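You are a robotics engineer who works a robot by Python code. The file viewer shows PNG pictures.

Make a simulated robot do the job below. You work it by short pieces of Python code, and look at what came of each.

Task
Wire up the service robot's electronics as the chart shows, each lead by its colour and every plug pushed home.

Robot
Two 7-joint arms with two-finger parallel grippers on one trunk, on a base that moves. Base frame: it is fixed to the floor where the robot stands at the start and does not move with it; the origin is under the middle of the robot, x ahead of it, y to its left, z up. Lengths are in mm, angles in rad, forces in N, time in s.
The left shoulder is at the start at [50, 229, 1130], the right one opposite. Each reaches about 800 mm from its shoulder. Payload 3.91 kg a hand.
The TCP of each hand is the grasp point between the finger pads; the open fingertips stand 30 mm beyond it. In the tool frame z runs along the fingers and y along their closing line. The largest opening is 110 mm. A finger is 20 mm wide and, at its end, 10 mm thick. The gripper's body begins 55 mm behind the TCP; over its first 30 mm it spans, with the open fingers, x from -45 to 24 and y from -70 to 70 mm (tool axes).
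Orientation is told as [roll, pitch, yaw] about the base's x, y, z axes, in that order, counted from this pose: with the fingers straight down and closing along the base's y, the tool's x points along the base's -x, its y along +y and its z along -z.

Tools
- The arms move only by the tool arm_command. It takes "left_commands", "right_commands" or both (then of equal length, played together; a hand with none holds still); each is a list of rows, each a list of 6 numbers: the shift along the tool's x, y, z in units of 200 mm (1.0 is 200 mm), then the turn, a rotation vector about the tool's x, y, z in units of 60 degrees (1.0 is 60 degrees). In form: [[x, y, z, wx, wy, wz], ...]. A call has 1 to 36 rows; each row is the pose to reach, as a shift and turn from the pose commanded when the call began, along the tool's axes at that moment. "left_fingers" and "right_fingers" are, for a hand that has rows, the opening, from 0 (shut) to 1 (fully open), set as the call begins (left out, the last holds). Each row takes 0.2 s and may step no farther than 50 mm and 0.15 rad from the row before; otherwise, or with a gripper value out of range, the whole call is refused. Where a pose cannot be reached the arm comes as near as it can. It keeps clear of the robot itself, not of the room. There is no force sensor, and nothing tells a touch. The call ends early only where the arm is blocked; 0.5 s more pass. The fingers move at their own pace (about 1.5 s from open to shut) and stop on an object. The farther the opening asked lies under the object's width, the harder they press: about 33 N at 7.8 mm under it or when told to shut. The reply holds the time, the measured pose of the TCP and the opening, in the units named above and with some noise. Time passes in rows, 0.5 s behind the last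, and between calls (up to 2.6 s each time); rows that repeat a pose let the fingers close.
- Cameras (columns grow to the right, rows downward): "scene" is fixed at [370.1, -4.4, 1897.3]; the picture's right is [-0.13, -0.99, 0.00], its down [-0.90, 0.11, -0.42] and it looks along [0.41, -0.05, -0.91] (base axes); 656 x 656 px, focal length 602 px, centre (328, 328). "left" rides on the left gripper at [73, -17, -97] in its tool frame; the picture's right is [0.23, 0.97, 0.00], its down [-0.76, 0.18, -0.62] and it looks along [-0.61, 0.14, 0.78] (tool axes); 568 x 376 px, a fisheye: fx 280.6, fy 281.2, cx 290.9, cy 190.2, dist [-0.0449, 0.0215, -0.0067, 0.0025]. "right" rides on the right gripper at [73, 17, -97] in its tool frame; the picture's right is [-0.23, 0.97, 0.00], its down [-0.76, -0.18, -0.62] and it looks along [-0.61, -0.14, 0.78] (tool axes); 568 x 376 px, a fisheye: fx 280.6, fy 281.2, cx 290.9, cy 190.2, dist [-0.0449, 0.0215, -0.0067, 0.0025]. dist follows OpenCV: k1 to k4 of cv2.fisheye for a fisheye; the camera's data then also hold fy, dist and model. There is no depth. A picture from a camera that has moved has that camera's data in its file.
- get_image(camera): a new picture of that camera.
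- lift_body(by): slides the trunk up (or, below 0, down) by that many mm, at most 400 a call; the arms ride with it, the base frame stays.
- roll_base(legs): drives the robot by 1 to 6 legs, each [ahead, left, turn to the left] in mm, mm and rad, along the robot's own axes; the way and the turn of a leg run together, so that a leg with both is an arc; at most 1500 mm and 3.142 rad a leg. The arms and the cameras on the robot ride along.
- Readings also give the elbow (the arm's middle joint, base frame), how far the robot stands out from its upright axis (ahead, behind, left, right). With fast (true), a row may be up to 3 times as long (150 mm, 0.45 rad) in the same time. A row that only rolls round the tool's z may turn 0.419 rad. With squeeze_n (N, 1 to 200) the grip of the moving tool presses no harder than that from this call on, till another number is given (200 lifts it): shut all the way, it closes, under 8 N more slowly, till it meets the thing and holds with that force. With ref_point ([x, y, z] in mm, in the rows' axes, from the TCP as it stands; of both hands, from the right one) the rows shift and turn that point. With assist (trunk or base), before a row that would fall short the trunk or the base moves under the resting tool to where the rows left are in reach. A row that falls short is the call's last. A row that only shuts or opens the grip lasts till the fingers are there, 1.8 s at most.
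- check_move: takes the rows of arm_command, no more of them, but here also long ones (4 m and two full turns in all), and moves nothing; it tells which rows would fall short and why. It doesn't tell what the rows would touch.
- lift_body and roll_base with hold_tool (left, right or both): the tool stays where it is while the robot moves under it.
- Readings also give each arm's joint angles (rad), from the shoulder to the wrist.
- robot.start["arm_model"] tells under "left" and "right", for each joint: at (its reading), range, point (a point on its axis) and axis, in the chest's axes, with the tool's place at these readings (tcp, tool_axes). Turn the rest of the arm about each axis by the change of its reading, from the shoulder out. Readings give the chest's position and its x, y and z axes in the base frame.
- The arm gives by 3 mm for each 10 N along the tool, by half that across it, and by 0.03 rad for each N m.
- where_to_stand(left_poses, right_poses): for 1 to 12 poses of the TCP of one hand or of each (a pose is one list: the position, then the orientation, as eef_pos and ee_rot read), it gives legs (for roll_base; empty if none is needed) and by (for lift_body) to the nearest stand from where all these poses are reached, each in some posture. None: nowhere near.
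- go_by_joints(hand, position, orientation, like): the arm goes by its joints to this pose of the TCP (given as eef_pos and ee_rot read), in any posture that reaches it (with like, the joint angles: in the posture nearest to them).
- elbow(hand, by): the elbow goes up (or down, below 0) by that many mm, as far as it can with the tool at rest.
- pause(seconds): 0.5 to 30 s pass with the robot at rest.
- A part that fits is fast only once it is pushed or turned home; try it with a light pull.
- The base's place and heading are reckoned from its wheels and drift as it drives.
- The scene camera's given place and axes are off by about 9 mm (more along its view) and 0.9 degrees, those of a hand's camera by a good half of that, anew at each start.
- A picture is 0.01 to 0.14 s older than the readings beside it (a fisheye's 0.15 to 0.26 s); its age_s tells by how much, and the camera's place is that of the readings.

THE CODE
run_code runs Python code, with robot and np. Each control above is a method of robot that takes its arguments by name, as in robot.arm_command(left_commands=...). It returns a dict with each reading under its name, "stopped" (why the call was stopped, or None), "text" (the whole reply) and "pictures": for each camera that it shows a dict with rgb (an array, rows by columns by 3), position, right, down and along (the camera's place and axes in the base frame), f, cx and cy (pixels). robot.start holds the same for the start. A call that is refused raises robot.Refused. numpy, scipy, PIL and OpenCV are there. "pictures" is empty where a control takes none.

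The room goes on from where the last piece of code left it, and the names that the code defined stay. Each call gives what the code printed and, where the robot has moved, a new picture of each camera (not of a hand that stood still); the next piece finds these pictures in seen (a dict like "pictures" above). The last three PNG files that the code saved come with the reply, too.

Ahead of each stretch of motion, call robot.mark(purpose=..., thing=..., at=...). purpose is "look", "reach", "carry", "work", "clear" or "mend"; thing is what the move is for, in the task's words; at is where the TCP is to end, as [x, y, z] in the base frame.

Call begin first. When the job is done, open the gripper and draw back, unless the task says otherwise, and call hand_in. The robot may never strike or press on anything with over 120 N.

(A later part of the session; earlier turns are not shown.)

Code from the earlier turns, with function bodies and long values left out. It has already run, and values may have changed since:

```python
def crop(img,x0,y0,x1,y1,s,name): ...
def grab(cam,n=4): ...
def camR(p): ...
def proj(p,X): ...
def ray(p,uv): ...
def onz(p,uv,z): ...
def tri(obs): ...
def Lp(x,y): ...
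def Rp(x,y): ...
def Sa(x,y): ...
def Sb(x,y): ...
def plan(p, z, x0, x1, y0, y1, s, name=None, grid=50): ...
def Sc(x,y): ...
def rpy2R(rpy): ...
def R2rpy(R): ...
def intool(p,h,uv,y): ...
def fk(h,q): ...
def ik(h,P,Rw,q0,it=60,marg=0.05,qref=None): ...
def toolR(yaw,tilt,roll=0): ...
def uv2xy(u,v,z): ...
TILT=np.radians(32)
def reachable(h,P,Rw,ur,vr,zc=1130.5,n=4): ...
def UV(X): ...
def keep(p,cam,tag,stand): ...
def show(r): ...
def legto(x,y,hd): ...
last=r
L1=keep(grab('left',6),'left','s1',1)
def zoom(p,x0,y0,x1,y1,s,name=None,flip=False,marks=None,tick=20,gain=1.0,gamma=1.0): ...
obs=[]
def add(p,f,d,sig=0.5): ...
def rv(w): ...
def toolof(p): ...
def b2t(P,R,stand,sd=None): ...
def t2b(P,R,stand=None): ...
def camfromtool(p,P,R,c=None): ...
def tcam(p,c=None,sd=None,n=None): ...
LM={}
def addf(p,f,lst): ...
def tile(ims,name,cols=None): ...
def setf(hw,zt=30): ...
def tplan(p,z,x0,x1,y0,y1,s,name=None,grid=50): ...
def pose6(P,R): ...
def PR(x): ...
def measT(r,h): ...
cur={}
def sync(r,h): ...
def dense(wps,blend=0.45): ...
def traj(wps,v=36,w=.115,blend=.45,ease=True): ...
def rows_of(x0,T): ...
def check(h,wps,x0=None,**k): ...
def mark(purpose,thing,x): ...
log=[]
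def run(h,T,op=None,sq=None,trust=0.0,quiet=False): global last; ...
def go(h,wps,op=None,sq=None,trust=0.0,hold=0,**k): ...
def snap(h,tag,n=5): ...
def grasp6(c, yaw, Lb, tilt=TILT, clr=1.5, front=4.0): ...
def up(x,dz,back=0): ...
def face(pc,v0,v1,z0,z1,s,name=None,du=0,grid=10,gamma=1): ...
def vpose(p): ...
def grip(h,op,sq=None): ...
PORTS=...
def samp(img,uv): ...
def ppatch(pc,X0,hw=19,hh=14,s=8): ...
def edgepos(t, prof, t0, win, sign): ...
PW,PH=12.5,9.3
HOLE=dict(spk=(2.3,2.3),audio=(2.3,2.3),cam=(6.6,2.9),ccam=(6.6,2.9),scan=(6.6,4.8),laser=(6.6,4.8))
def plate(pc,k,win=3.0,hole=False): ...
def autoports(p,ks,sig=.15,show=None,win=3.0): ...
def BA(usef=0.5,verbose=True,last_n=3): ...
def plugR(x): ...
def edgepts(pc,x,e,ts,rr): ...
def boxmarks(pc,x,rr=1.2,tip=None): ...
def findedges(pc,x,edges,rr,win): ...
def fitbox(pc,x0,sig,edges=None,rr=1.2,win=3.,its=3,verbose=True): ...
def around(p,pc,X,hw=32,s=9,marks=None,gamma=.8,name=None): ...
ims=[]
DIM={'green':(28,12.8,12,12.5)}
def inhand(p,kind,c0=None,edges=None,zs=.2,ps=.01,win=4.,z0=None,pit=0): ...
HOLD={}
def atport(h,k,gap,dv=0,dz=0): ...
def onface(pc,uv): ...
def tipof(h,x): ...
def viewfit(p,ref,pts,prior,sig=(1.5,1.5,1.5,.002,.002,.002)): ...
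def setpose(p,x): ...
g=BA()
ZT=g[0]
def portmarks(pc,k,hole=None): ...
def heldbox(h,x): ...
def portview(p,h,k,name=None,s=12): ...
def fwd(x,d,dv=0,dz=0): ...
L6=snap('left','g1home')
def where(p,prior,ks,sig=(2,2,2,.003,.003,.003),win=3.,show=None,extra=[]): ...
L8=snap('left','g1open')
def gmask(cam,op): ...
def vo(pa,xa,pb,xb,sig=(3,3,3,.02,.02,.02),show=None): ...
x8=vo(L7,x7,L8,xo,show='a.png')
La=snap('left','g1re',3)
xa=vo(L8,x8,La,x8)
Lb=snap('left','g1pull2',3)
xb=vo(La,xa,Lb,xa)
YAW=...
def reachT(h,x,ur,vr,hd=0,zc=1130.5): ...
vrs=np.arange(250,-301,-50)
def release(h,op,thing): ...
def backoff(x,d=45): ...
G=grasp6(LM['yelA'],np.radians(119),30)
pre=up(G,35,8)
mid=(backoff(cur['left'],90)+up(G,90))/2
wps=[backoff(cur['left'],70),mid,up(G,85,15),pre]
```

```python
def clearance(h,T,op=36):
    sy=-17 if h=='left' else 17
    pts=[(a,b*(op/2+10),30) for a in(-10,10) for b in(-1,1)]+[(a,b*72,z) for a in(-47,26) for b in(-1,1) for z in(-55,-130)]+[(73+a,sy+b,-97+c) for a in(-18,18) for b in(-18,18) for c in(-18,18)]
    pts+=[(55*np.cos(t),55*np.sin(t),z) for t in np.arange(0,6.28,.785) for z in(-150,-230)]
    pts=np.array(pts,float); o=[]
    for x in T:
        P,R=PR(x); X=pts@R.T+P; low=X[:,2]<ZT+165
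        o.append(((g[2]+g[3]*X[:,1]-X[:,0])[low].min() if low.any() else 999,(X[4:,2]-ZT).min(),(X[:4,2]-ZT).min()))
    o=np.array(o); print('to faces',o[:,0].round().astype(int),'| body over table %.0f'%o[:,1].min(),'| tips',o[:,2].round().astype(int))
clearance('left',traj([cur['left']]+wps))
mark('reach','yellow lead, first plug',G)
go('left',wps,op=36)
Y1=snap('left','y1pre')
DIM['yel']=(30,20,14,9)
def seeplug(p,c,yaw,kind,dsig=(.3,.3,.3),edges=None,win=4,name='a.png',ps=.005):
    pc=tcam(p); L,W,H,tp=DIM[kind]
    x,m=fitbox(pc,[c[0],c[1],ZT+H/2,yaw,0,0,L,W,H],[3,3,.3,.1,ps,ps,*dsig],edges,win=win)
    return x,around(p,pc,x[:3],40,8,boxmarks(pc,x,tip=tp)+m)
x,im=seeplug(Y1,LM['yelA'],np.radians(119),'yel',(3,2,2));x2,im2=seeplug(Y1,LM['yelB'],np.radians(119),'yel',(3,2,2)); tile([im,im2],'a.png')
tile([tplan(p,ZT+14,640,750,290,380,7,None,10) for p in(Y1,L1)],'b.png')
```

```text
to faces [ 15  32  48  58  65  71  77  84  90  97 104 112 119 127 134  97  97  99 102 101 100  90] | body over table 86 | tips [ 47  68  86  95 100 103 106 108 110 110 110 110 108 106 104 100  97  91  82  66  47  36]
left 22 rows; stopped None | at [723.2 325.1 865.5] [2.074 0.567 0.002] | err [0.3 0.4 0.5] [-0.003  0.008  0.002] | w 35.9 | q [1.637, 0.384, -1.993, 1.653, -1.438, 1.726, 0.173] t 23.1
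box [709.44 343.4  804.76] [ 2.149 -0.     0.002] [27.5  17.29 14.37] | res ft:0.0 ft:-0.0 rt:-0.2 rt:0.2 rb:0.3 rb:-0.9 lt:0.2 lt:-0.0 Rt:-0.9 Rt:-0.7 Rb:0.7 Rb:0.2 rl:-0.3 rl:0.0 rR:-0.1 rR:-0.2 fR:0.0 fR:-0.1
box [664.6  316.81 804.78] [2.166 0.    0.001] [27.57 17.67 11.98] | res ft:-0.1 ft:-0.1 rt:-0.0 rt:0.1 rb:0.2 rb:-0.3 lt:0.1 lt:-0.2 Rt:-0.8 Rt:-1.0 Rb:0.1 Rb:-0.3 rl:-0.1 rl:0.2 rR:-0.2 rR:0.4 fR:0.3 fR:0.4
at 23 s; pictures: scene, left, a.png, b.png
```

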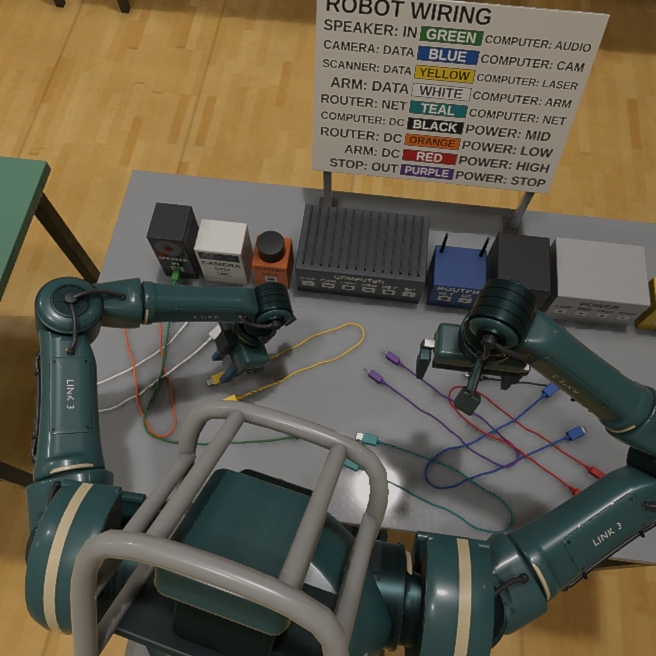

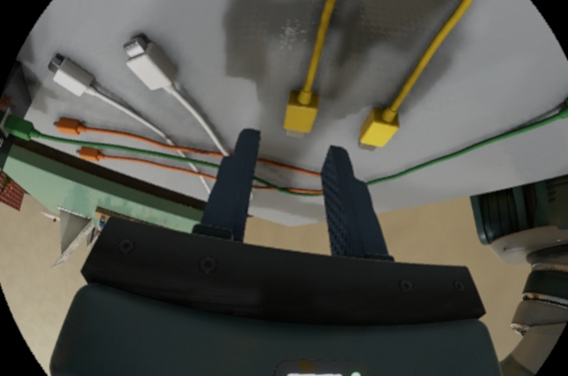

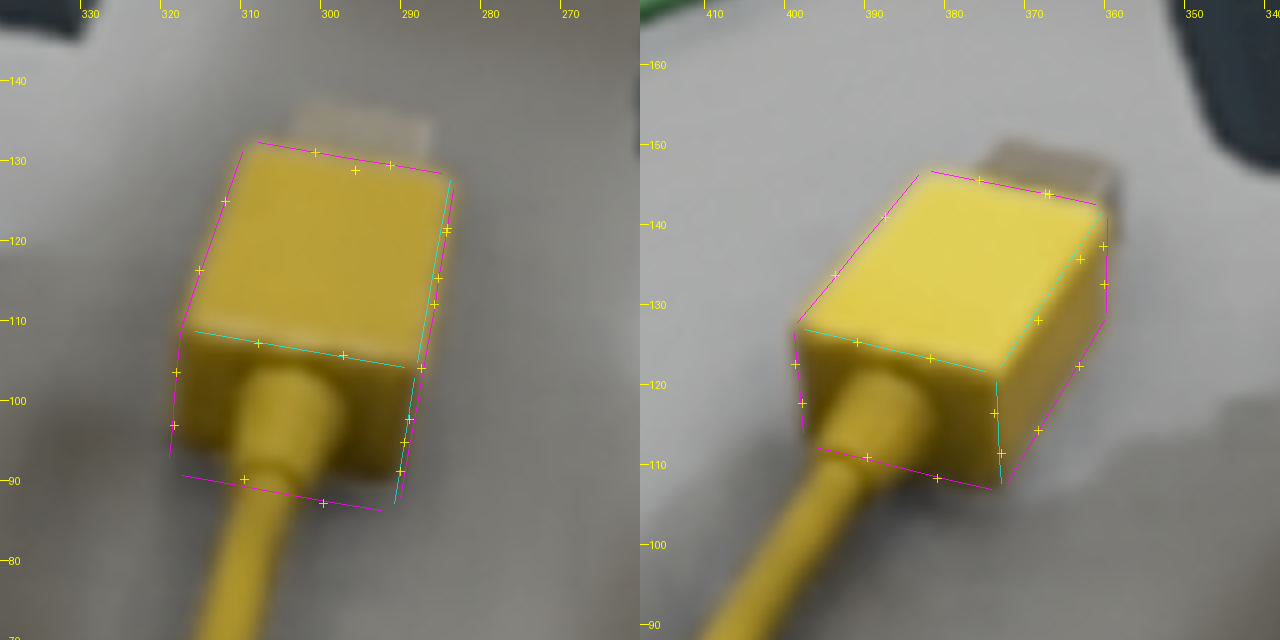

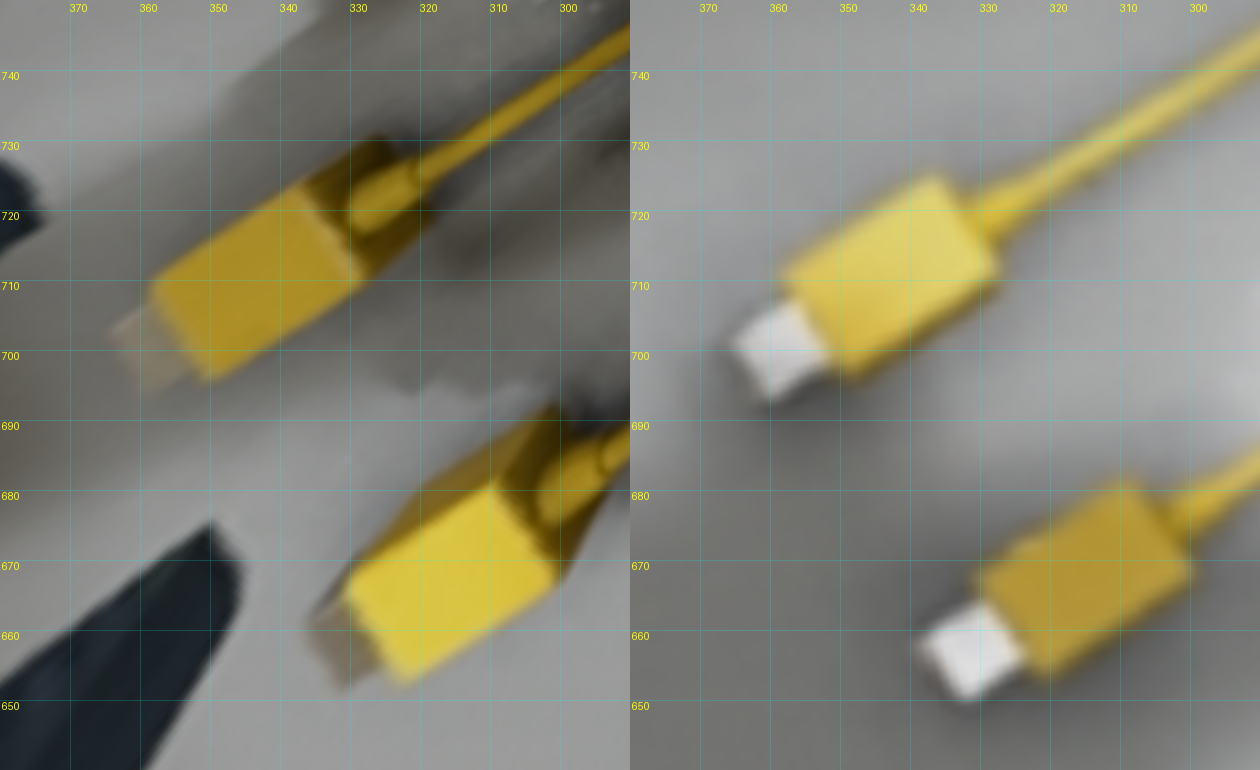

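```python
DIM['yel']=(28,18,12,10)
x,im=seeplug(Y1,(710,343.5),np.radians(123),'yel',(.5,.5,.2),win=2.5);x2,im2=seeplug(Y1,(665,317),np.radians(124),'yel',(.5,.5,.2),win=2.5)
PL={'yelB':x2}
def pick(h,x,kind,pre_view,tilt=TILT,clr=1.3,front=3.5,tag='grasp'):
    cur[h]=(vpose(pre_view)+cur[h])/2 if abs(vpose(pre_view)[3]-cur[h][3])<1 else cur[h]
    yaw=cur[h][3]+(x[3]-cur[h][3]+np.pi)%(2*np.pi)-np.pi
    G=grasp6(x[:2],yaw,DIM[kind][0],tilt,clr,front)
    go(h,[up(G,12),G],v=20,trust=.5,blend=.4)
    grip(h,0)
    p=snap(h,tag); return p
Y2=pick('left',x,'yel',Y1,tag='y1grasp')
print('read pose',vpose(Y2).round(3),'filtered',cur['left'].round(3))
setpose(Y2,cur['left'])
HOLD['left'],im3=inhand(Y2,'yel'); tile([im,im2,im3],'a.png')
```

```text
box [707.43 346.07 803.76] [2.148 0.    0.001] [27.96 17.77 11.96] | res ft:0.0 ft:-0.0 rt:-0.0 rt:0.3 rb:0.3 rb:-0.6 lt:0.1 lt:-0.1 Rt:-0.8 Rt:-0.6 Rb:0.6 Rb:-0.0 rl:-0.2 rl:0.1 rR:-0.1 rR:-0.1 fR:0.1 fR:0.0
box [663.26 317.7  803.76] [2.168 0.    0.001] [27.92 17.87 12.  ] | res ft:-0.1 ft:-0.1 rt:-0.1 rt:0.1 rb:0.3 rb:-0.3 lt:0.1 lt:-0.2 Rt:-0.7 Rt:-1.0 Rb:0.1 Rb:-0.3 rl:-0.2 rl:0.2 rR:-0.1 rR:0.4 fR:0.3 fR:0.5
left 4 rows; stopped None | at [715.1 336.  830.5] [ 2.154  0.557 -0.003] | err [0.1 1.5 0.7] [ 0.005 -0.002 -0.003] | w 35.8 | q [1.573, 0.412, -2.021, 1.649, -1.471, 1.665, 0.236] t 24.1
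left 1 rows; stopped None | at [714.8 334.5 830.5] [ 2.155  0.557 -0.001] | err [-0.2 -0.7  0.4] [ 0.004 -0.001  0.   ] | w 16.6 | q [1.573, 0.412, -2.021, 1.648, -1.47, 1.665, 0.236] t 24.9
read pose [715.736 335.083 829.366   2.153   0.559  -0.001] filtered [714.978 334.995 830.253   2.152   0.558  -0.001]
box [706.68 347.16 803.82] [ 2.152  0.004 -0.001] [28.05 18.97 12.01] | res ft:-0.2 ft:-0.0 rt:-0.2 rt:0.4 lt:-0.1 lt:-0.0 rl:0.3 rl:0.1 rR:-0.2 rR:-0.7
in tool [ 1.49  0.29 30.22] axis [-0.851 -0.     0.526] pitch to tool 31.72
at 25 s; pictures: scene, left, a.png
```

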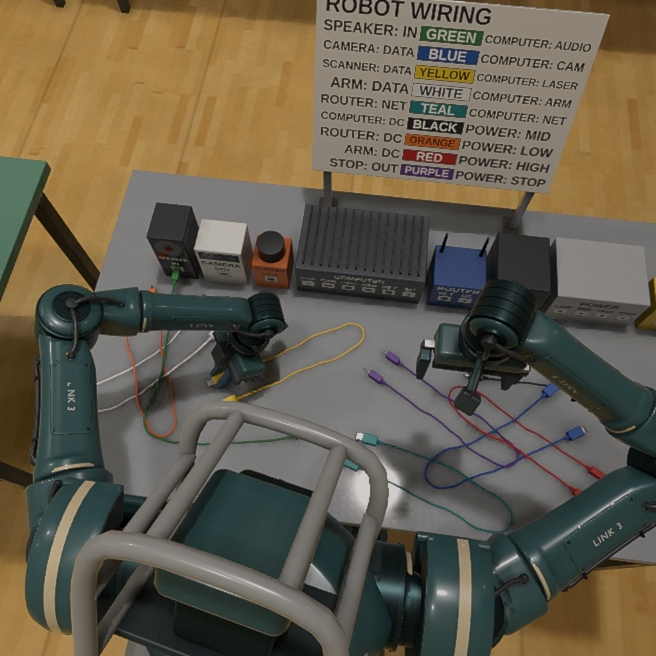

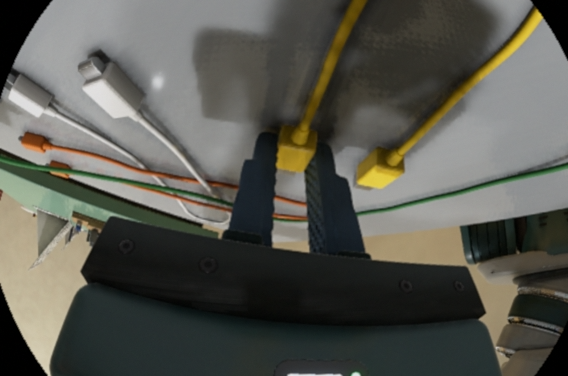

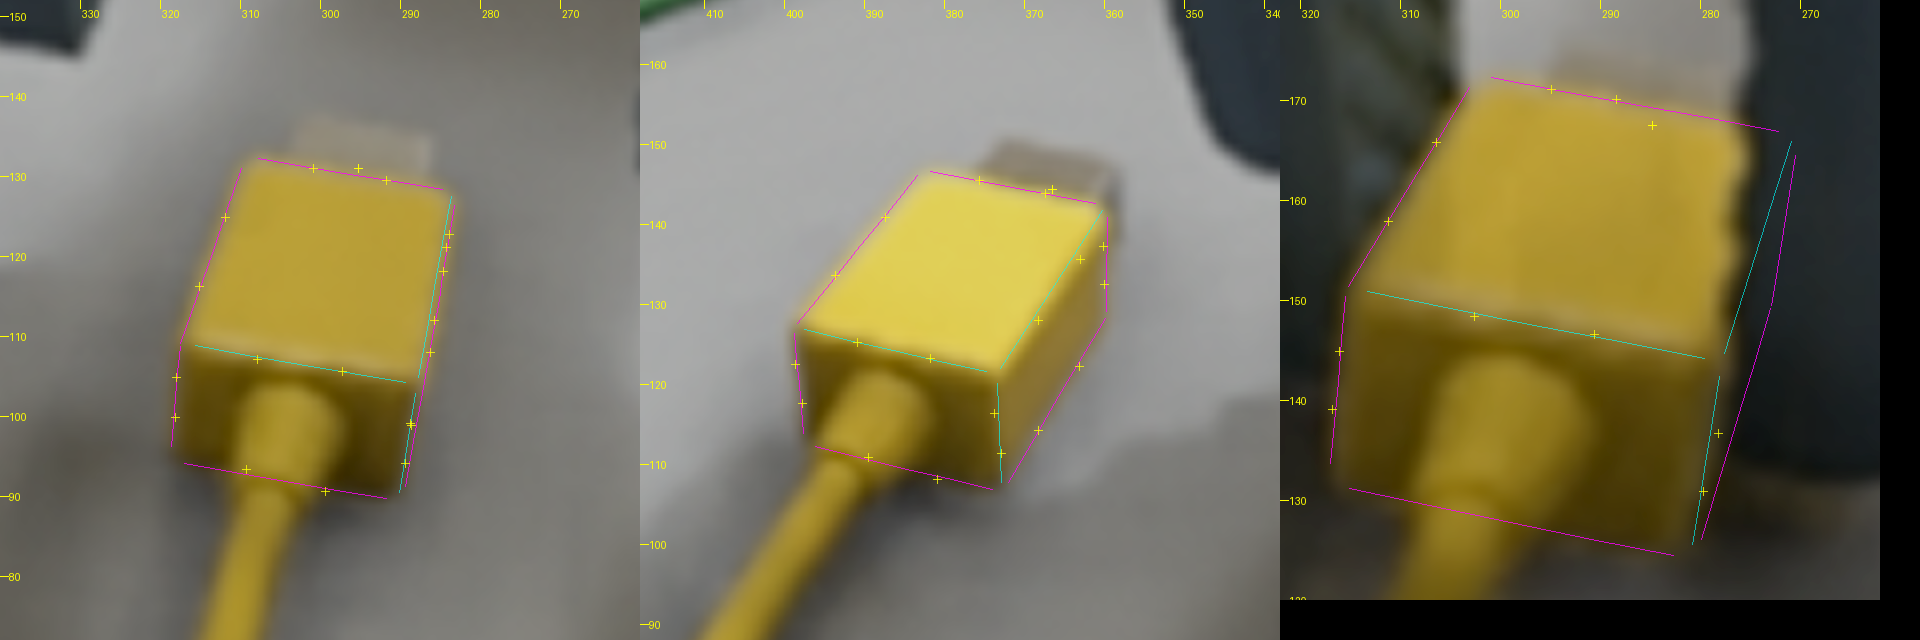

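```python
x=cur['left'].copy(); x[2]=829.8; setpose(Y2,x); HOLD['left'],im3=inhand(Y2,'yel')
def carry(h,k,thing,gap=7,lift=70,via=None,dry=False,**kw):
    T1=atport(h,k,gap); x0=cur[h]
    e=up(T1,lift-32,70); e[3]=T1[3]+(x0[3]-T1[3])*.12
    s=up(x0,lift); s[3]=x0[3]+(T1[3]-x0[3])*.1
    wps=[s]+list(via or [])+[e,up(T1,0,25),T1]
    kw.setdefault('v',32);kw.setdefault('blend',.4)
    if dry: check(h,wps,**kw); clearance(h,traj([x0]+wps,**kw),DIM[HOLD[h]['kind']][1]); return
    mark('carry',thing,atport(h,k,-DIM[HOLD[h]['kind']][3])); go(h,wps,**kw)
    return snap(h,k+'_port')
carry('left','scan','',dry=True)
Y3=carry('left','scan','yellow lead, first plug to SCANNER: DATA')
zoom(Y3,0,0,568,290,2.7,'a.png',True)
portview(Y3,'left','scan','b.png')
```

```text
box [707.27 346.49 803.8 ] [ 2.152  0.002 -0.001] [28.04 18.85 12.01] | res ft:-0.2 ft:0.0 rt:-0.3 rt:0.3 lt:-0.1 lt:-0.0 rl:0.2 rl:0.1 rR:-0.2 rR:-0.7
in tool [ 2.02  0.16 29.38] axis [-0.85  -0.     0.527] pitch to tool 31.81
22 rows: every row is in reach
to faces [ 96 112 117 115 114 113 113 114 116 118 121 120 113 106 100  93  86  78  65  47  30  20] | body over table 64 | tips [14 39 58 64 68 70 71 72 72 72 72 72 72 72 71 70 67 64 53 38 34 34]
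left 22 rows; stopped None | at [876.7 277.8 860.2] [ 0.008  0.552 -0.003] | err [ 1.2  1.9 -2.5] [-0.001 -0.003 -0.003] | w 16.7 | q [1.752, 0.443, -2.162, 1.698, -2.108, 0.929, -1.587] t 29.7
at 30 s; pictures: scene, left, a.png, b.png
```

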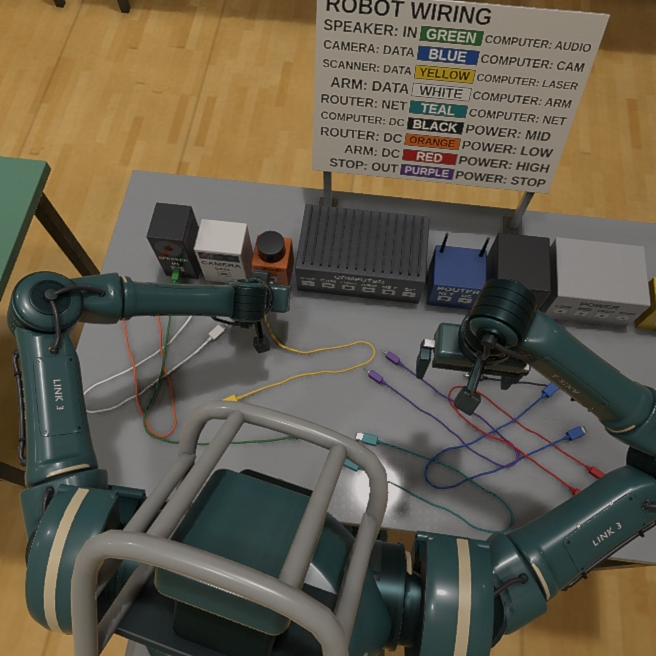

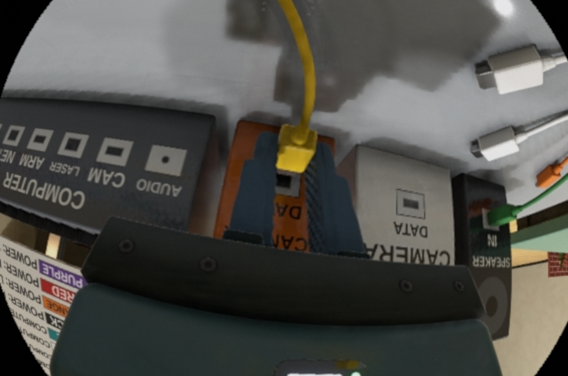

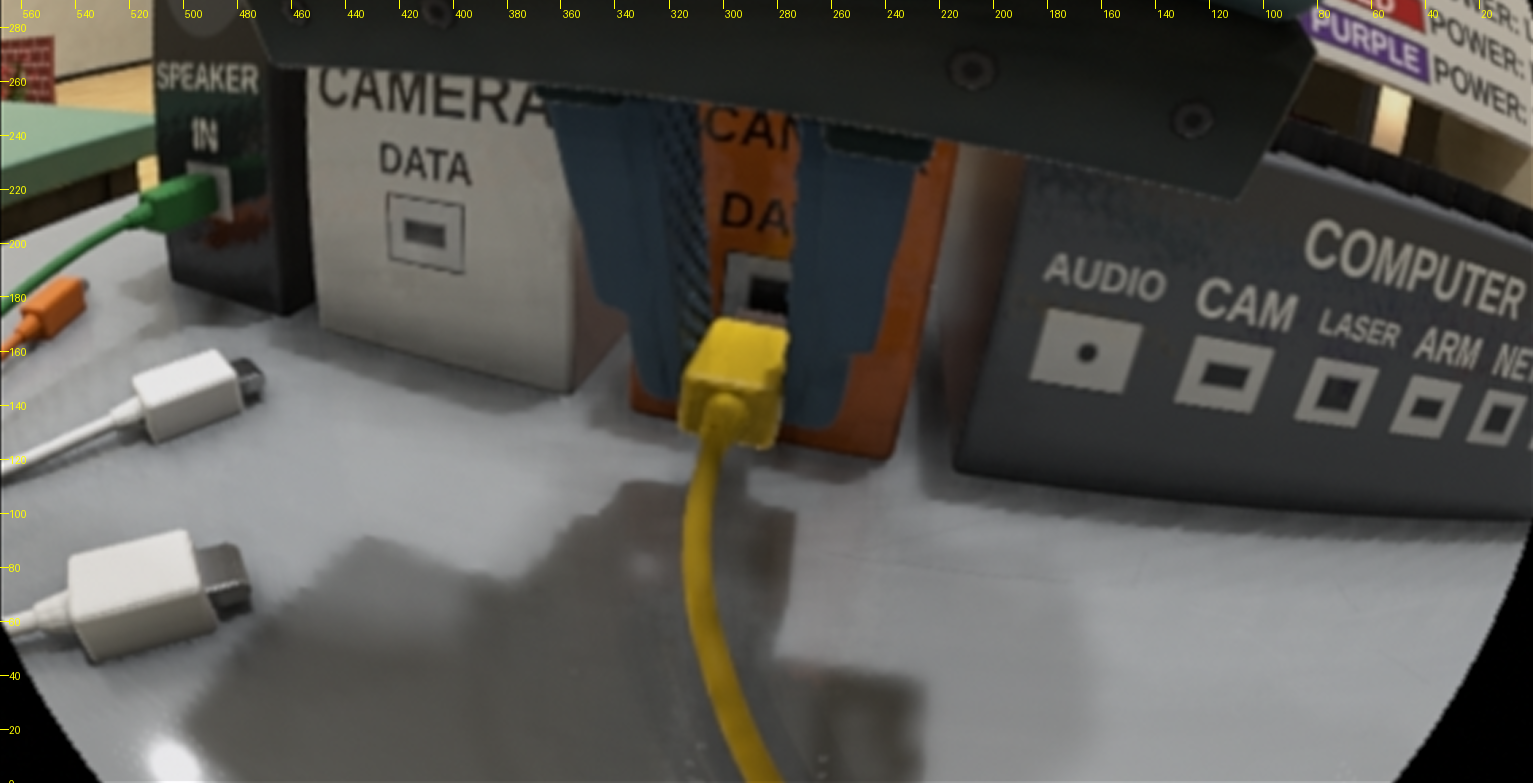

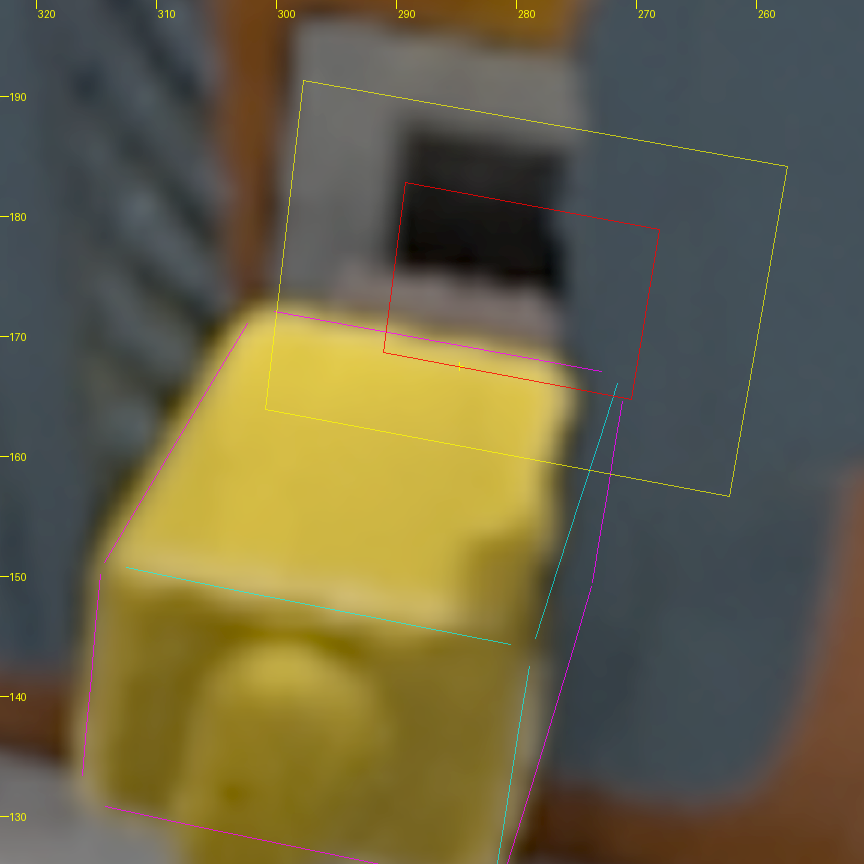

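```python
x0=cur['left'].copy()
def hint(p,x0,d,sig=(8,8,8,.004,.004,.004)):
    "rough pose from clicked socket centres"
    x,e=viewfit(p,None,[(LM['P_'+k],np.array(uv,float),.7) for k,uv in d.items()],x0,sig); print('hint',(x-x0).round(3),e.round(1).tolist()); return x
F=lambda a,b:(567.8-a/2.7,290-b/2.7)
xh=hint(Y3,x0,dict(cam=F(425,233),audio=F(1087,352),ccam=F(1225,375),laser=F(1336,393),carm=F(1426,407),cnet=F(1497,418)))
HOLE.update(carm=(6.6,2.9),adata=(6.6,2.9),cnet=(6.6,4.8),rnet=(6.6,4.8))
xw=where(Y3,xh,['cam*','audio','ccam','laser','carm','cnet'],sig=(8,8,8,.01,.01,.01),show='a.png')
print(xw-x0)
portview(Y3,'left','scan','b.png')
```

```text
hint [-3.092 -0.949 -2.283 -0.002 -0.     0.003] [[-0.1, 0.2], [0.2, 0.1], [0.0, -0.1], [-0.2, -0.1], [0.1, -0.0], [-0.0, -0.2]]
scan_port [874.03 276.88 857.99] [0.0059 0.5521 0.0012] d [ 0.42 -0.01  0.08] cam(13.7x6.1 e0.0,0.0) audio(24.9x18.4 e-0.0,-0.0) ccam(25.0x18.4 e-0.0,-0.1) laser(25.2x18.4 e0.1,0.0) carm(25.3x18.5 e0.1,0.1) cnet(25.2x18.3 e-0.1,-0.0)
[-2.67002187 -0.95839126 -2.2071337  -0.0015851   0.00006744  0.00372311]
at 30 s; pictures: a.png, b.png
```

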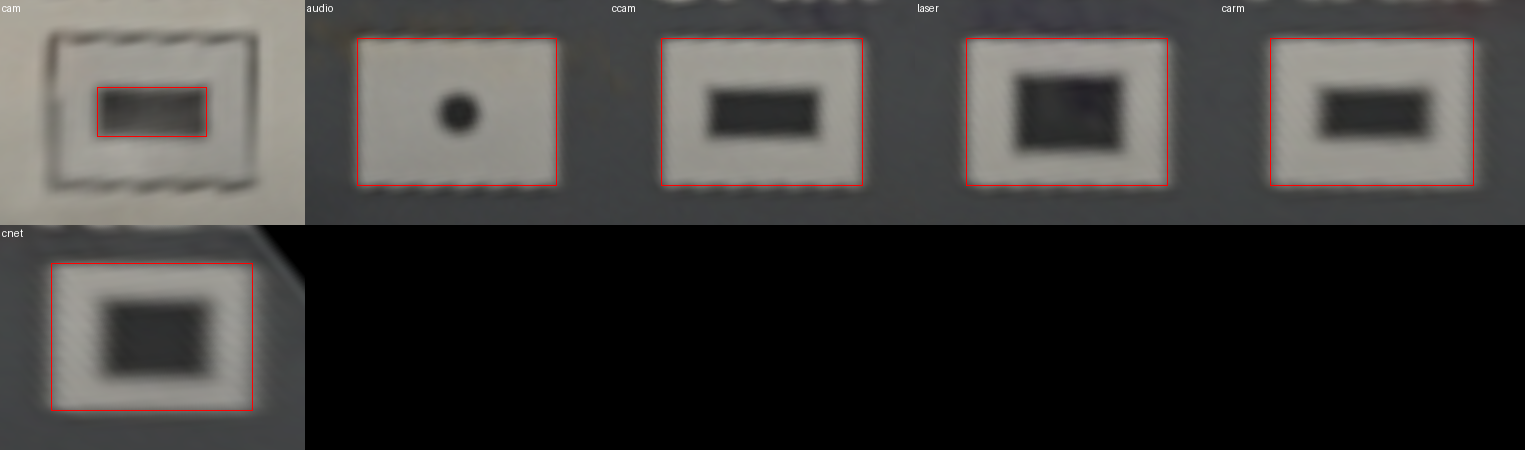

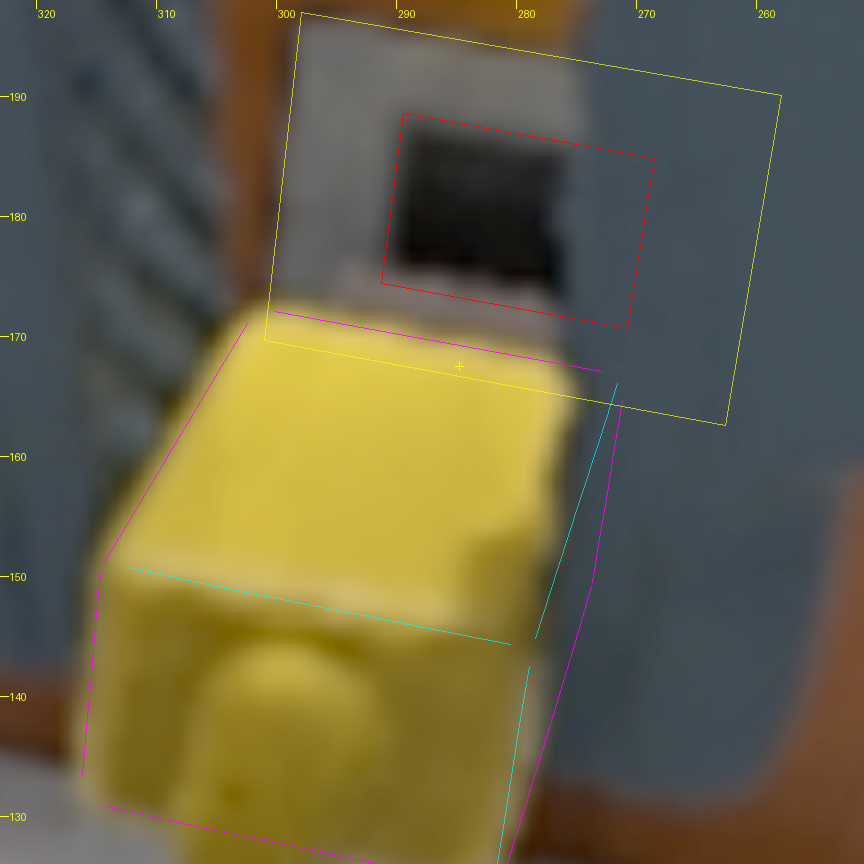

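```python
def addview(p,sig=.15):
    obs[:]=[o for o in obs if not(o[0] is p and o[1][:2]=='P_')]
    for k,uv in p['pts']: obs.append((p,'P_'+k,uv,sig))
addview(Y3)
pc=tcam(Y3)
c1=onface(pc,[(298.0,196.7),(289.7,187.6)]); print(c1,LM['P_scan'])
obs.append((Y3,'P_scan',proj(pc,(c1[0]-[0,PW,PH]+c1[1]-[0,6.7,4.7])/2)[0],.3))
add(Y3,F,dict(C_spkL=(171,281),C_spkR=(286,317),C_camL=(320,326),C_camR=(571,394),C_scanL=(631,410),C_scanR=(891,461),C_compL=(955,471)),.6)
g=BA(); ZT=g[0]
x=vpose(Y2); print('Y2',x.round(2))
x[2]=ZT+31.6; setpose(Y2,x); HOLD['left'],im3=inhand(Y2,'yel')
cur['left']=vpose(Y3); print('tip-port',(tipof('left',cur['left'])-LM['P_scan']).round(2))
```

```text
[[919.91620622 288.93375055 845.87546344]
 [919.96394235 283.09472369 840.92882057]] [920.23449475 276.41892254 836.66882525]
left g1in 0.27 n [-1.409 -0.563 -0.495  0.     0.001 -0.001] []
left g1home 0.04 n [ 0.379  0.067  0.332  0.001 -0.    -0.   ] []
left scan_port 0.33 n [-2.118 -0.636 -2.433  0.001  0.    -0.002] []
left [ 2.7 -0.4 -0.7] [-0.0015 -0.0064  0.0066] +- [0.3 0.3 0.4] [0.0011 0.0017 0.0014]
right [ 3.   2.3 -5.6] [ 0.005  -0.0127 -0.0001] +- [0.4 0.4 0.4] [0.0019 0.0024 0.0019]
[-2.781 -1.917  0.   ] g [798.2339 836.9999 922.4415  -0.0081  40.2095   2.3822] [0.545 0.47  1.516 0.003 0.081 0.364]
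Y2 [714.96 334.9  829.8    2.15   0.56  -0.  ]
box [707.85 345.72 804.27] [ 2.151  0.001 -0.001] [28.03 18.74 12.  ] | res ft:-0.1 ft:0.0 rt:-0.3 rt:0.3 lt:-0.0 lt:-0.0 rl:0.2 rl:0.0 rR:-0.2 rR:-0.7
in tool [ 2.54  0.05 28.54] axis [-0.849  0.     0.528] pitch to tool 31.86
tip-port [-8.84  0.81 -4.55]
at 30 s; pictures: none, as the robot has not moved
```

```python
def easein(h,k,thing,ref,ks,gap=-2.5,dv=0,dz=0):
    mark('work',thing,atport(h,k,-DIM[HOLD[h]['kind']][3]))
    Tt=atport(h,k,gap,dv,dz)
    go(h,[atport(h,k,4,dv,dz),Tt],v=4,blend=.3,trust=1)
    p=snap(h,k+'_in')
    x=where(p,Tt,ks,sig=(3,3,3,.008,.008,.008))
    print('tip-port',(tipof(h,x)-LM['P_'+k]).round(2),'rot err',(x-Tt)[3:].round(4))
    return p,x
KS=['cam*','audio','ccam','laser','carm']
Y4,x4=easein('left','scan','yellow lead, first plug into SCANNER: DATA',Y3,KS)
portview(Y4,'left','scan','a.png')
```

```text
left 6 rows; stopped None | at [881.3 274.3 866.5] [0.013 0.549 0.003] | err [-4.6 -1.8  3.9] [ 0.005 -0.007  0.003] | w 16.7 | q [1.758, 0.424, -2.152, 1.67, -2.07, 0.939, -1.611] t 31.1
scan_in [884.58 271.89 862.71] [0.045  0.5561 0.0147] d [-1.3  -4.18  0.12] cam(13.7x6.0 e0.0,0.1) audio(23.9x17.6 e-3.8,-0.5) ccam(28.0x17.6 e0.6,0.1) laser(26.6x17.5 e1.9,0.3) carm(25.4x17.4 e-1.5,-0.1)
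tip-port [ 1.15 -2.42  0.12] rot err [ 0.0369 -0.      0.0147]
at 31 s; pictures: scene, left, a.png
```

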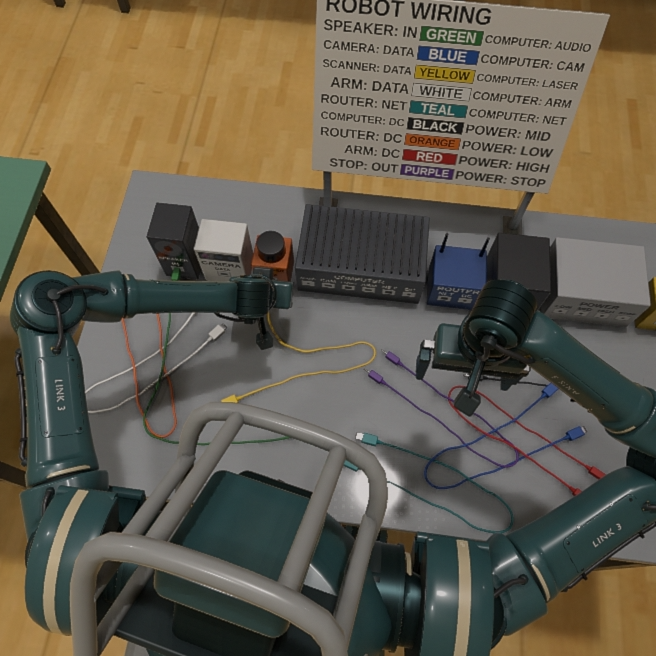

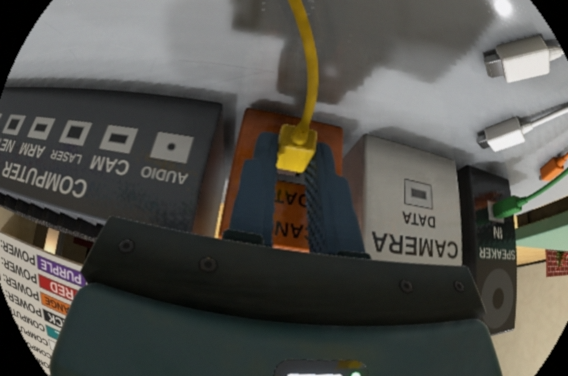

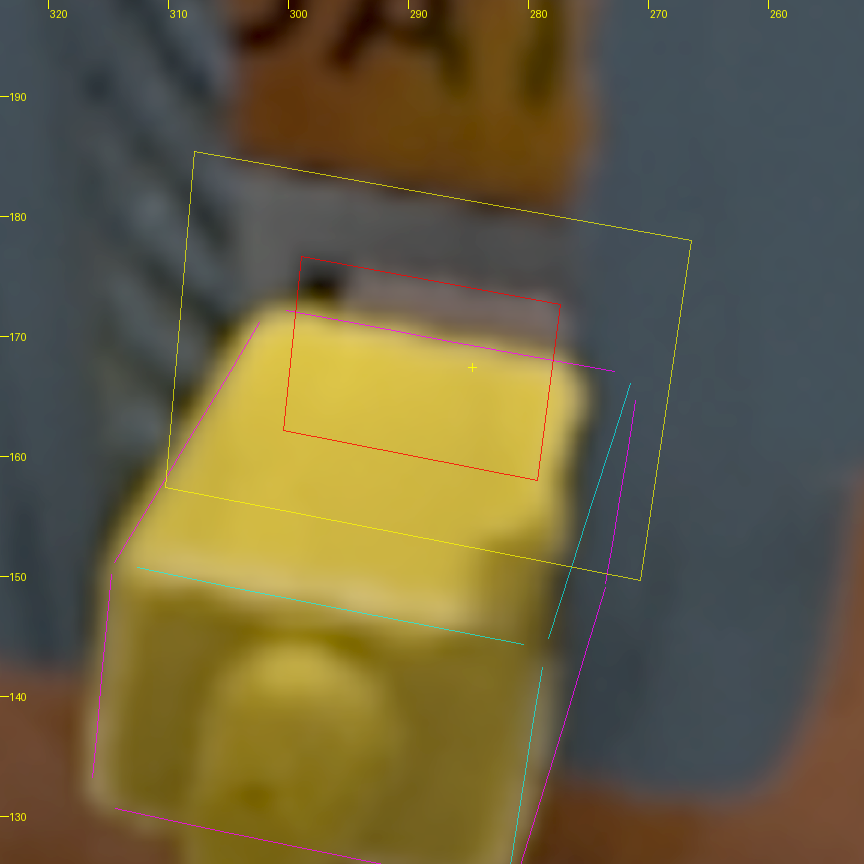

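```python
xr=log[-1][2]+np.r_[-2.1,-.6,-2.4,0,0,0]
x4=where(Y4,xr,KS,sig=(3,3,3,.008,.008,.008),show='b.png')
x4=where(Y4,x4,KS,sig=(3,3,3,.008,.008,.008))
print('tip-port',(tipof('left',x4)-LM['P_scan']).round(2),'cmd',cur['left'].round(3),(x4-cur['left']).round(3))
print('vo',(vo(Y3,vpose(Y3),Y4,x4)-x4).round(3))
portview(Y4,'left','scan','a.png')
for l in log[-2:]:
    P,R,_,_=fk('left',l[3]); x=pose6(P+[315,170,1130.5],R); print(x.round(3))
print(last['text'])
```

```text
scan_in [880.91 272.93 864.74] [0.0134 0.5495 0.0005] d [ 1.71 -0.73  0.64] cam(13.7x6.1 e-0.0,0.0) audio(24.9x18.3 e0.0,0.0) ccam(25.1x18.4 e-0.0,-0.0) laser(25.2x18.4 e0.0,-0.0) carm(25.3x18.4 e-0.0,0.0)
scan_in [880.91 272.93 864.74] [0.0134 0.5495 0.0005] d [ 0. -0. -0.] cam(13.7x6.1 e-0.0,0.0) audio(24.9x18.3 e0.0,0.0) ccam(25.1x18.4 e-0.0,-0.0) laser(25.2x18.4 e0.0,-0.0) carm(25.3x18.4 e-0.0,0.0)
tip-port [-2.63 -2.92  1.9 ] cmd [885.872 276.072 862.597   0.008   0.556   0.   ] [-4.96  -3.144  2.145  0.005 -0.007  0.   ]
vo [-0.34   0.094 -0.306  0.     0.01  -0.   ]
[868.45  284.749 861.477   0.01    0.554  -0.002]
[873.704 280.65  866.819   0.018   0.547   0.003]
time_s: 31.1
left_eef_pos: [924.8, 50.6, 866.5]
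left_ee_rot: [0.003, -0.549, -0.237]
left_gripper_width: 16.7
left_joint angles: [1.758, 0.424, -2.152, 1.67, -2.07, 0.939, -1.611]
left_elbow: [768.3, 329.3, 1173.7]
right_eef_pos: [635.5, -225.6, 1106.4]
right_ee_rot: [-0.001, -0.001, -0.253]
right_gripper_width: 110.2
right_joint angles: [1.691, 0.965, -1.112, 2.087, -1.21, 2.009, -1.922]
right_elbow: [467.0, -435.4, 1161.8]
left joints allow a turn about the tool's z of: [1.571, -5.411]
trunk travel left (down, up): [-350.0, 153.0]
robot x, y, heading: [359.5, 81.8, -0.253]
stands out: [582.0, 295.0, 412.0, 542.0]
chest position: [354.8, 82.4, 1129.8]
chest axes: [[0.9683, -0.2496, 0.0013], [0.2496, 0.9683, -0.0002], [-0.0012, 0.0005, 1.0]]
at 31 s; pictures: b.png, a.png
```

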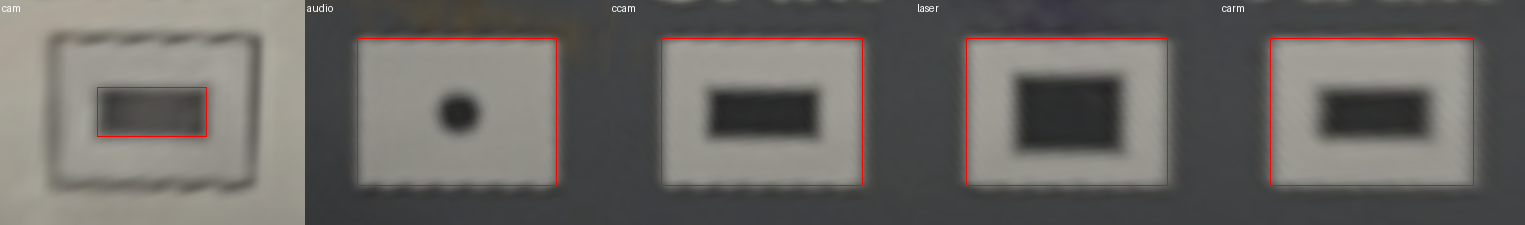

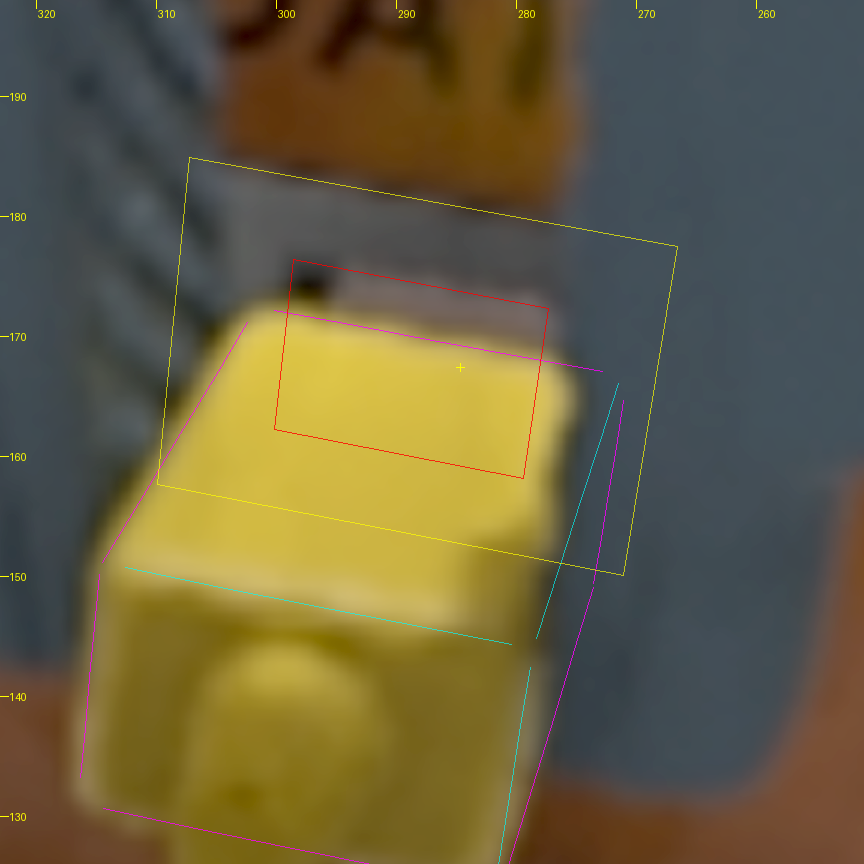

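```python
Y4b=snap('left','again',3)
xb=where(Y4b,x4,KS,sig=(3,3,3,.008,.008,.008))
print(Y4['position'],Y4b['position'],Y4['age_s'],Y4b['age_s'],seen['left']['position'],last['pictures']['left']['position'])
q=dict(last['pictures']['left']);q.update(cam='left',tag='reply',stand=1); where(q,x4,KS,sig=(3,3,3,.008,.008,.008))
def nosemarks(pc,b,tl,tw,th):
    R=plugR(b); pts=[(b[6]/2,tw/2,th/2),(b[6]/2+tl,tw/2,th/2),(b[6]/2+tl,-tw/2,th/2),(b[6]/2,-tw/2,th/2)]
    pts2=[(b[6]/2+tl,tw/2,th/2),(b[6]/2+tl,tw/2,-th/2),(b[6]/2+tl,-tw/2,-th/2),(b[6]/2+tl,-tw/2,th/2)]
    return [(proj(pc,np.array(p)@R.T+b[:3]),(0,255,0,200),1) for p in(pts,pts2)]
ims=[]
for p,c in((Y1,(707.4,346)),(Y1,(663.3,317.7)),(L1,(709,345)),(L1,(665,317))):
    pc=tcam(p); b,m=fitbox(pc,[c[0],c[1],ZT+6,2.155,0,0,28,18,12],[3,3,.2,.1,.003,.003,.1,.1,.1],win=2.5,verbose=False)
    ims.append(around(p,pc,b[:3]+plugR(b)@[14,0,0],24 if p is Y1 else 12,10 if p is Y1 else 20,boxmarks(pc,b)+nosemarks(pc,b,12,12,8.4)))
for p in(Y3,Y4):
    pc=tcam(p); b=heldbox('left',vpose(p)); ims.append(around(p,pc,b[:3]+plugR(b)@[20,0,0],24,10,boxmarks(pc,b)+nosemarks(pc,b,12,12,8.4),.6))
tile(ims,'a.png',3)
```

```text
again [880.91 272.93 864.75] [0.0135 0.5495 0.0005] d [-0. -0.  0.] cam(13.7x6.2 e-0.0,0.0) audio(24.9x18.4 e0.0,0.0) ccam(25.0x18.4 e-0.0,-0.0) laser(25.2x18.4 e0.0,-0.0) carm(25.3x18.4 e-0.0,0.0)
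Traceback (most recent call last):
  File "code43", line 4, in <module>
    print(Y4['position'],Y4b['position'],Y4['age_s'],Y4b['age_s'],seen['left']['position'],last['pictures']['left']['position'])
                                                                                           ~~~~~~~~~~~~~~~~^^^^^^^^
KeyError: 'left'
at 31 s; pictures: none, as the robot has not moved
```

```python
print(Y4['position'],Y4b['position'],Y4['age_s'],Y4b['age_s'],last['pictures'].keys())
def nosemarks(pc,b,tl,tw,th):
    R=plugR(b); pts=[(b[6]/2,tw/2,th/2),(b[6]/2+tl,tw/2,th/2),(b[6]/2+tl,-tw/2,th/2),(b[6]/2,-tw/2,th/2)]
    pts2=[(b[6]/2+tl,tw/2,th/2),(b[6]/2+tl,tw/2,-th/2),(b[6]/2+tl,-tw/2,-th/2),(b[6]/2+tl,-tw/2,th/2)]
    return [(proj(pc,np.array(p)@R.T+b[:3]),(0,255,0,200),1) for p in(pts,pts2)]
ims=[]
for p,c in((Y1,(707.4,346)),(Y1,(663.3,317.7)),(L1,(709,345)),(L1,(665,317))):
    pc=tcam(p); b,m=fitbox(pc,[c[0],c[1],ZT+6,2.155,0,0,28,18,12],[3,3,.2,.1,.003,.003,.1,.1,.1],win=2.5,verbose=False)
    ims.append(around(p,pc,b[:3]+plugR(b)@[14,0,0],24 if p is Y1 else 12,10 if p is Y1 else 20,boxmarks(pc,b)+nosemarks(pc,b,12,12,8.4)))
for p in(Y3,Y4):
    pc=tcam(p); b=heldbox('left',vpose(p)); ims.append(around(p,pc,b[:3]+plugR(b)@[20,0,0],24,10,boxmarks(pc,b)+nosemarks(pc,b,12,12,8.4),.6))
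tile(ims,'a.png',3)
```

```text
[810.8  60.1 910.4] [810.8  60.1 910.4] 0.186 0.186 dict_keys([])
at 31 s; pictures: a.png
```

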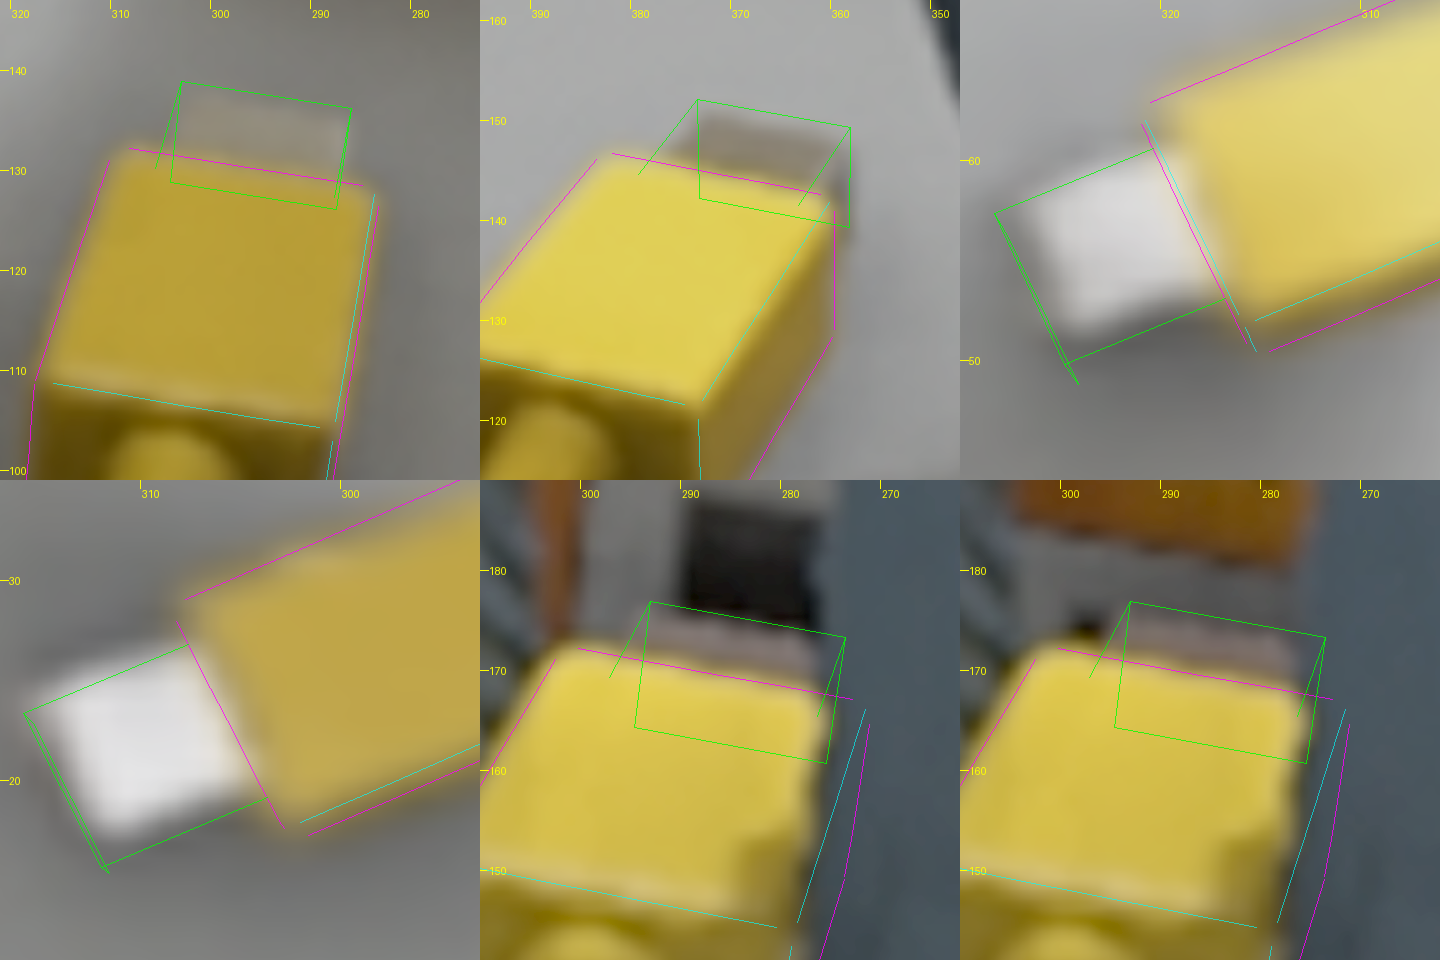

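```python
DIM['yel']=(28,18,12,12)
mark('mend','yellow lead, first plug at SCANNER: DATA',fwd(cur['left'],-9))
Tb=fwd(cur['left'],-8.5,1.2,-2.0); c0=cur['left'].copy()
run('left',np.array([fwd(c0,-3),fwd(c0,-6,.3,-.5),fwd(c0,-8,.9,-1.6),Tb]),trust=1)
Y5=snap('left','y1back',3)
xr=log[-1][2]
x5=where(Y5,xr,KS,sig=(3,3,3,.008,.008,.008)); print((x5-Tb).round(3))
last=robot.pause(seconds=0.5); print(sync(last,'left').round(3),last['time_s'],last['left_joint angles'],last['chest position'])
Y6=snap('left','y1back2',3)
x6=where(Y6,x5,KS,sig=(3,3,3,.008,.008,.008)); print((x6-Tb).round(3))
print('tip-port',(tipof('left',x6)-LM['P_scan']).round(2))
pc=tcam(Y6); b=heldbox('left',x6); around(Y6,pc,b[:3]+plugR(b)@[20,0,0],30,12,boxmarks(pc,b)+nosemarks(pc,b,11.5,11.6,8)+portmarks(pc,'scan'),.6,'a.png')
```

```text
left 4 rows; stopped None | at [879.5 274.6 862.5] [ 0.015  0.563 -0.001] | err [ 2.1 -2.6  1.9] [ 0.007  0.007 -0.001] | w 16.6 | q [1.756, 0.436, -2.155, 1.695, -2.11, 0.941, -1.58] t 32.0
y1back [880.34 274.33 863.97] [0.0141 0.5636 0.0003] d [ 0.89 -0.28  1.47] cam(13.8x6.1 e-0.0,0.0) audio(24.9x18.3 e0.0,-0.0) ccam(25.0x18.3 e-0.0,-0.0) laser(25.2x18.4 e0.0,-0.0) carm(25.3x18.4 e-0.0,0.0)
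[ 2.977 -2.869  3.377  0.006  0.007  0.   ]
[879.137 275.049 862.2     0.015   0.561  -0.001] 32.5 [1.756, 0.438, -2.155, 1.695, -2.11, 0.941, -1.58] [356.0, 83.1, 1129.7]
y1back2 [879.04 274.78 863.17] [0.0146 0.5631 0.0002] d [-1.3   0.45 -0.81] cam(13.8x6.1 e-0.0,0.0) audio(24.9x18.3 e0.0,-0.0) ccam(25.1x18.3 e-0.0,-0.0) laser(25.2x18.4 e0.0,0.0) carm(25.3x18.4 e-0.0,0.0)
[ 1.673 -2.422  2.568  0.007  0.007  0.   ]
tip-port [-2.16 -0.99  0.84]
at 33 s; pictures: scene, a.png
```

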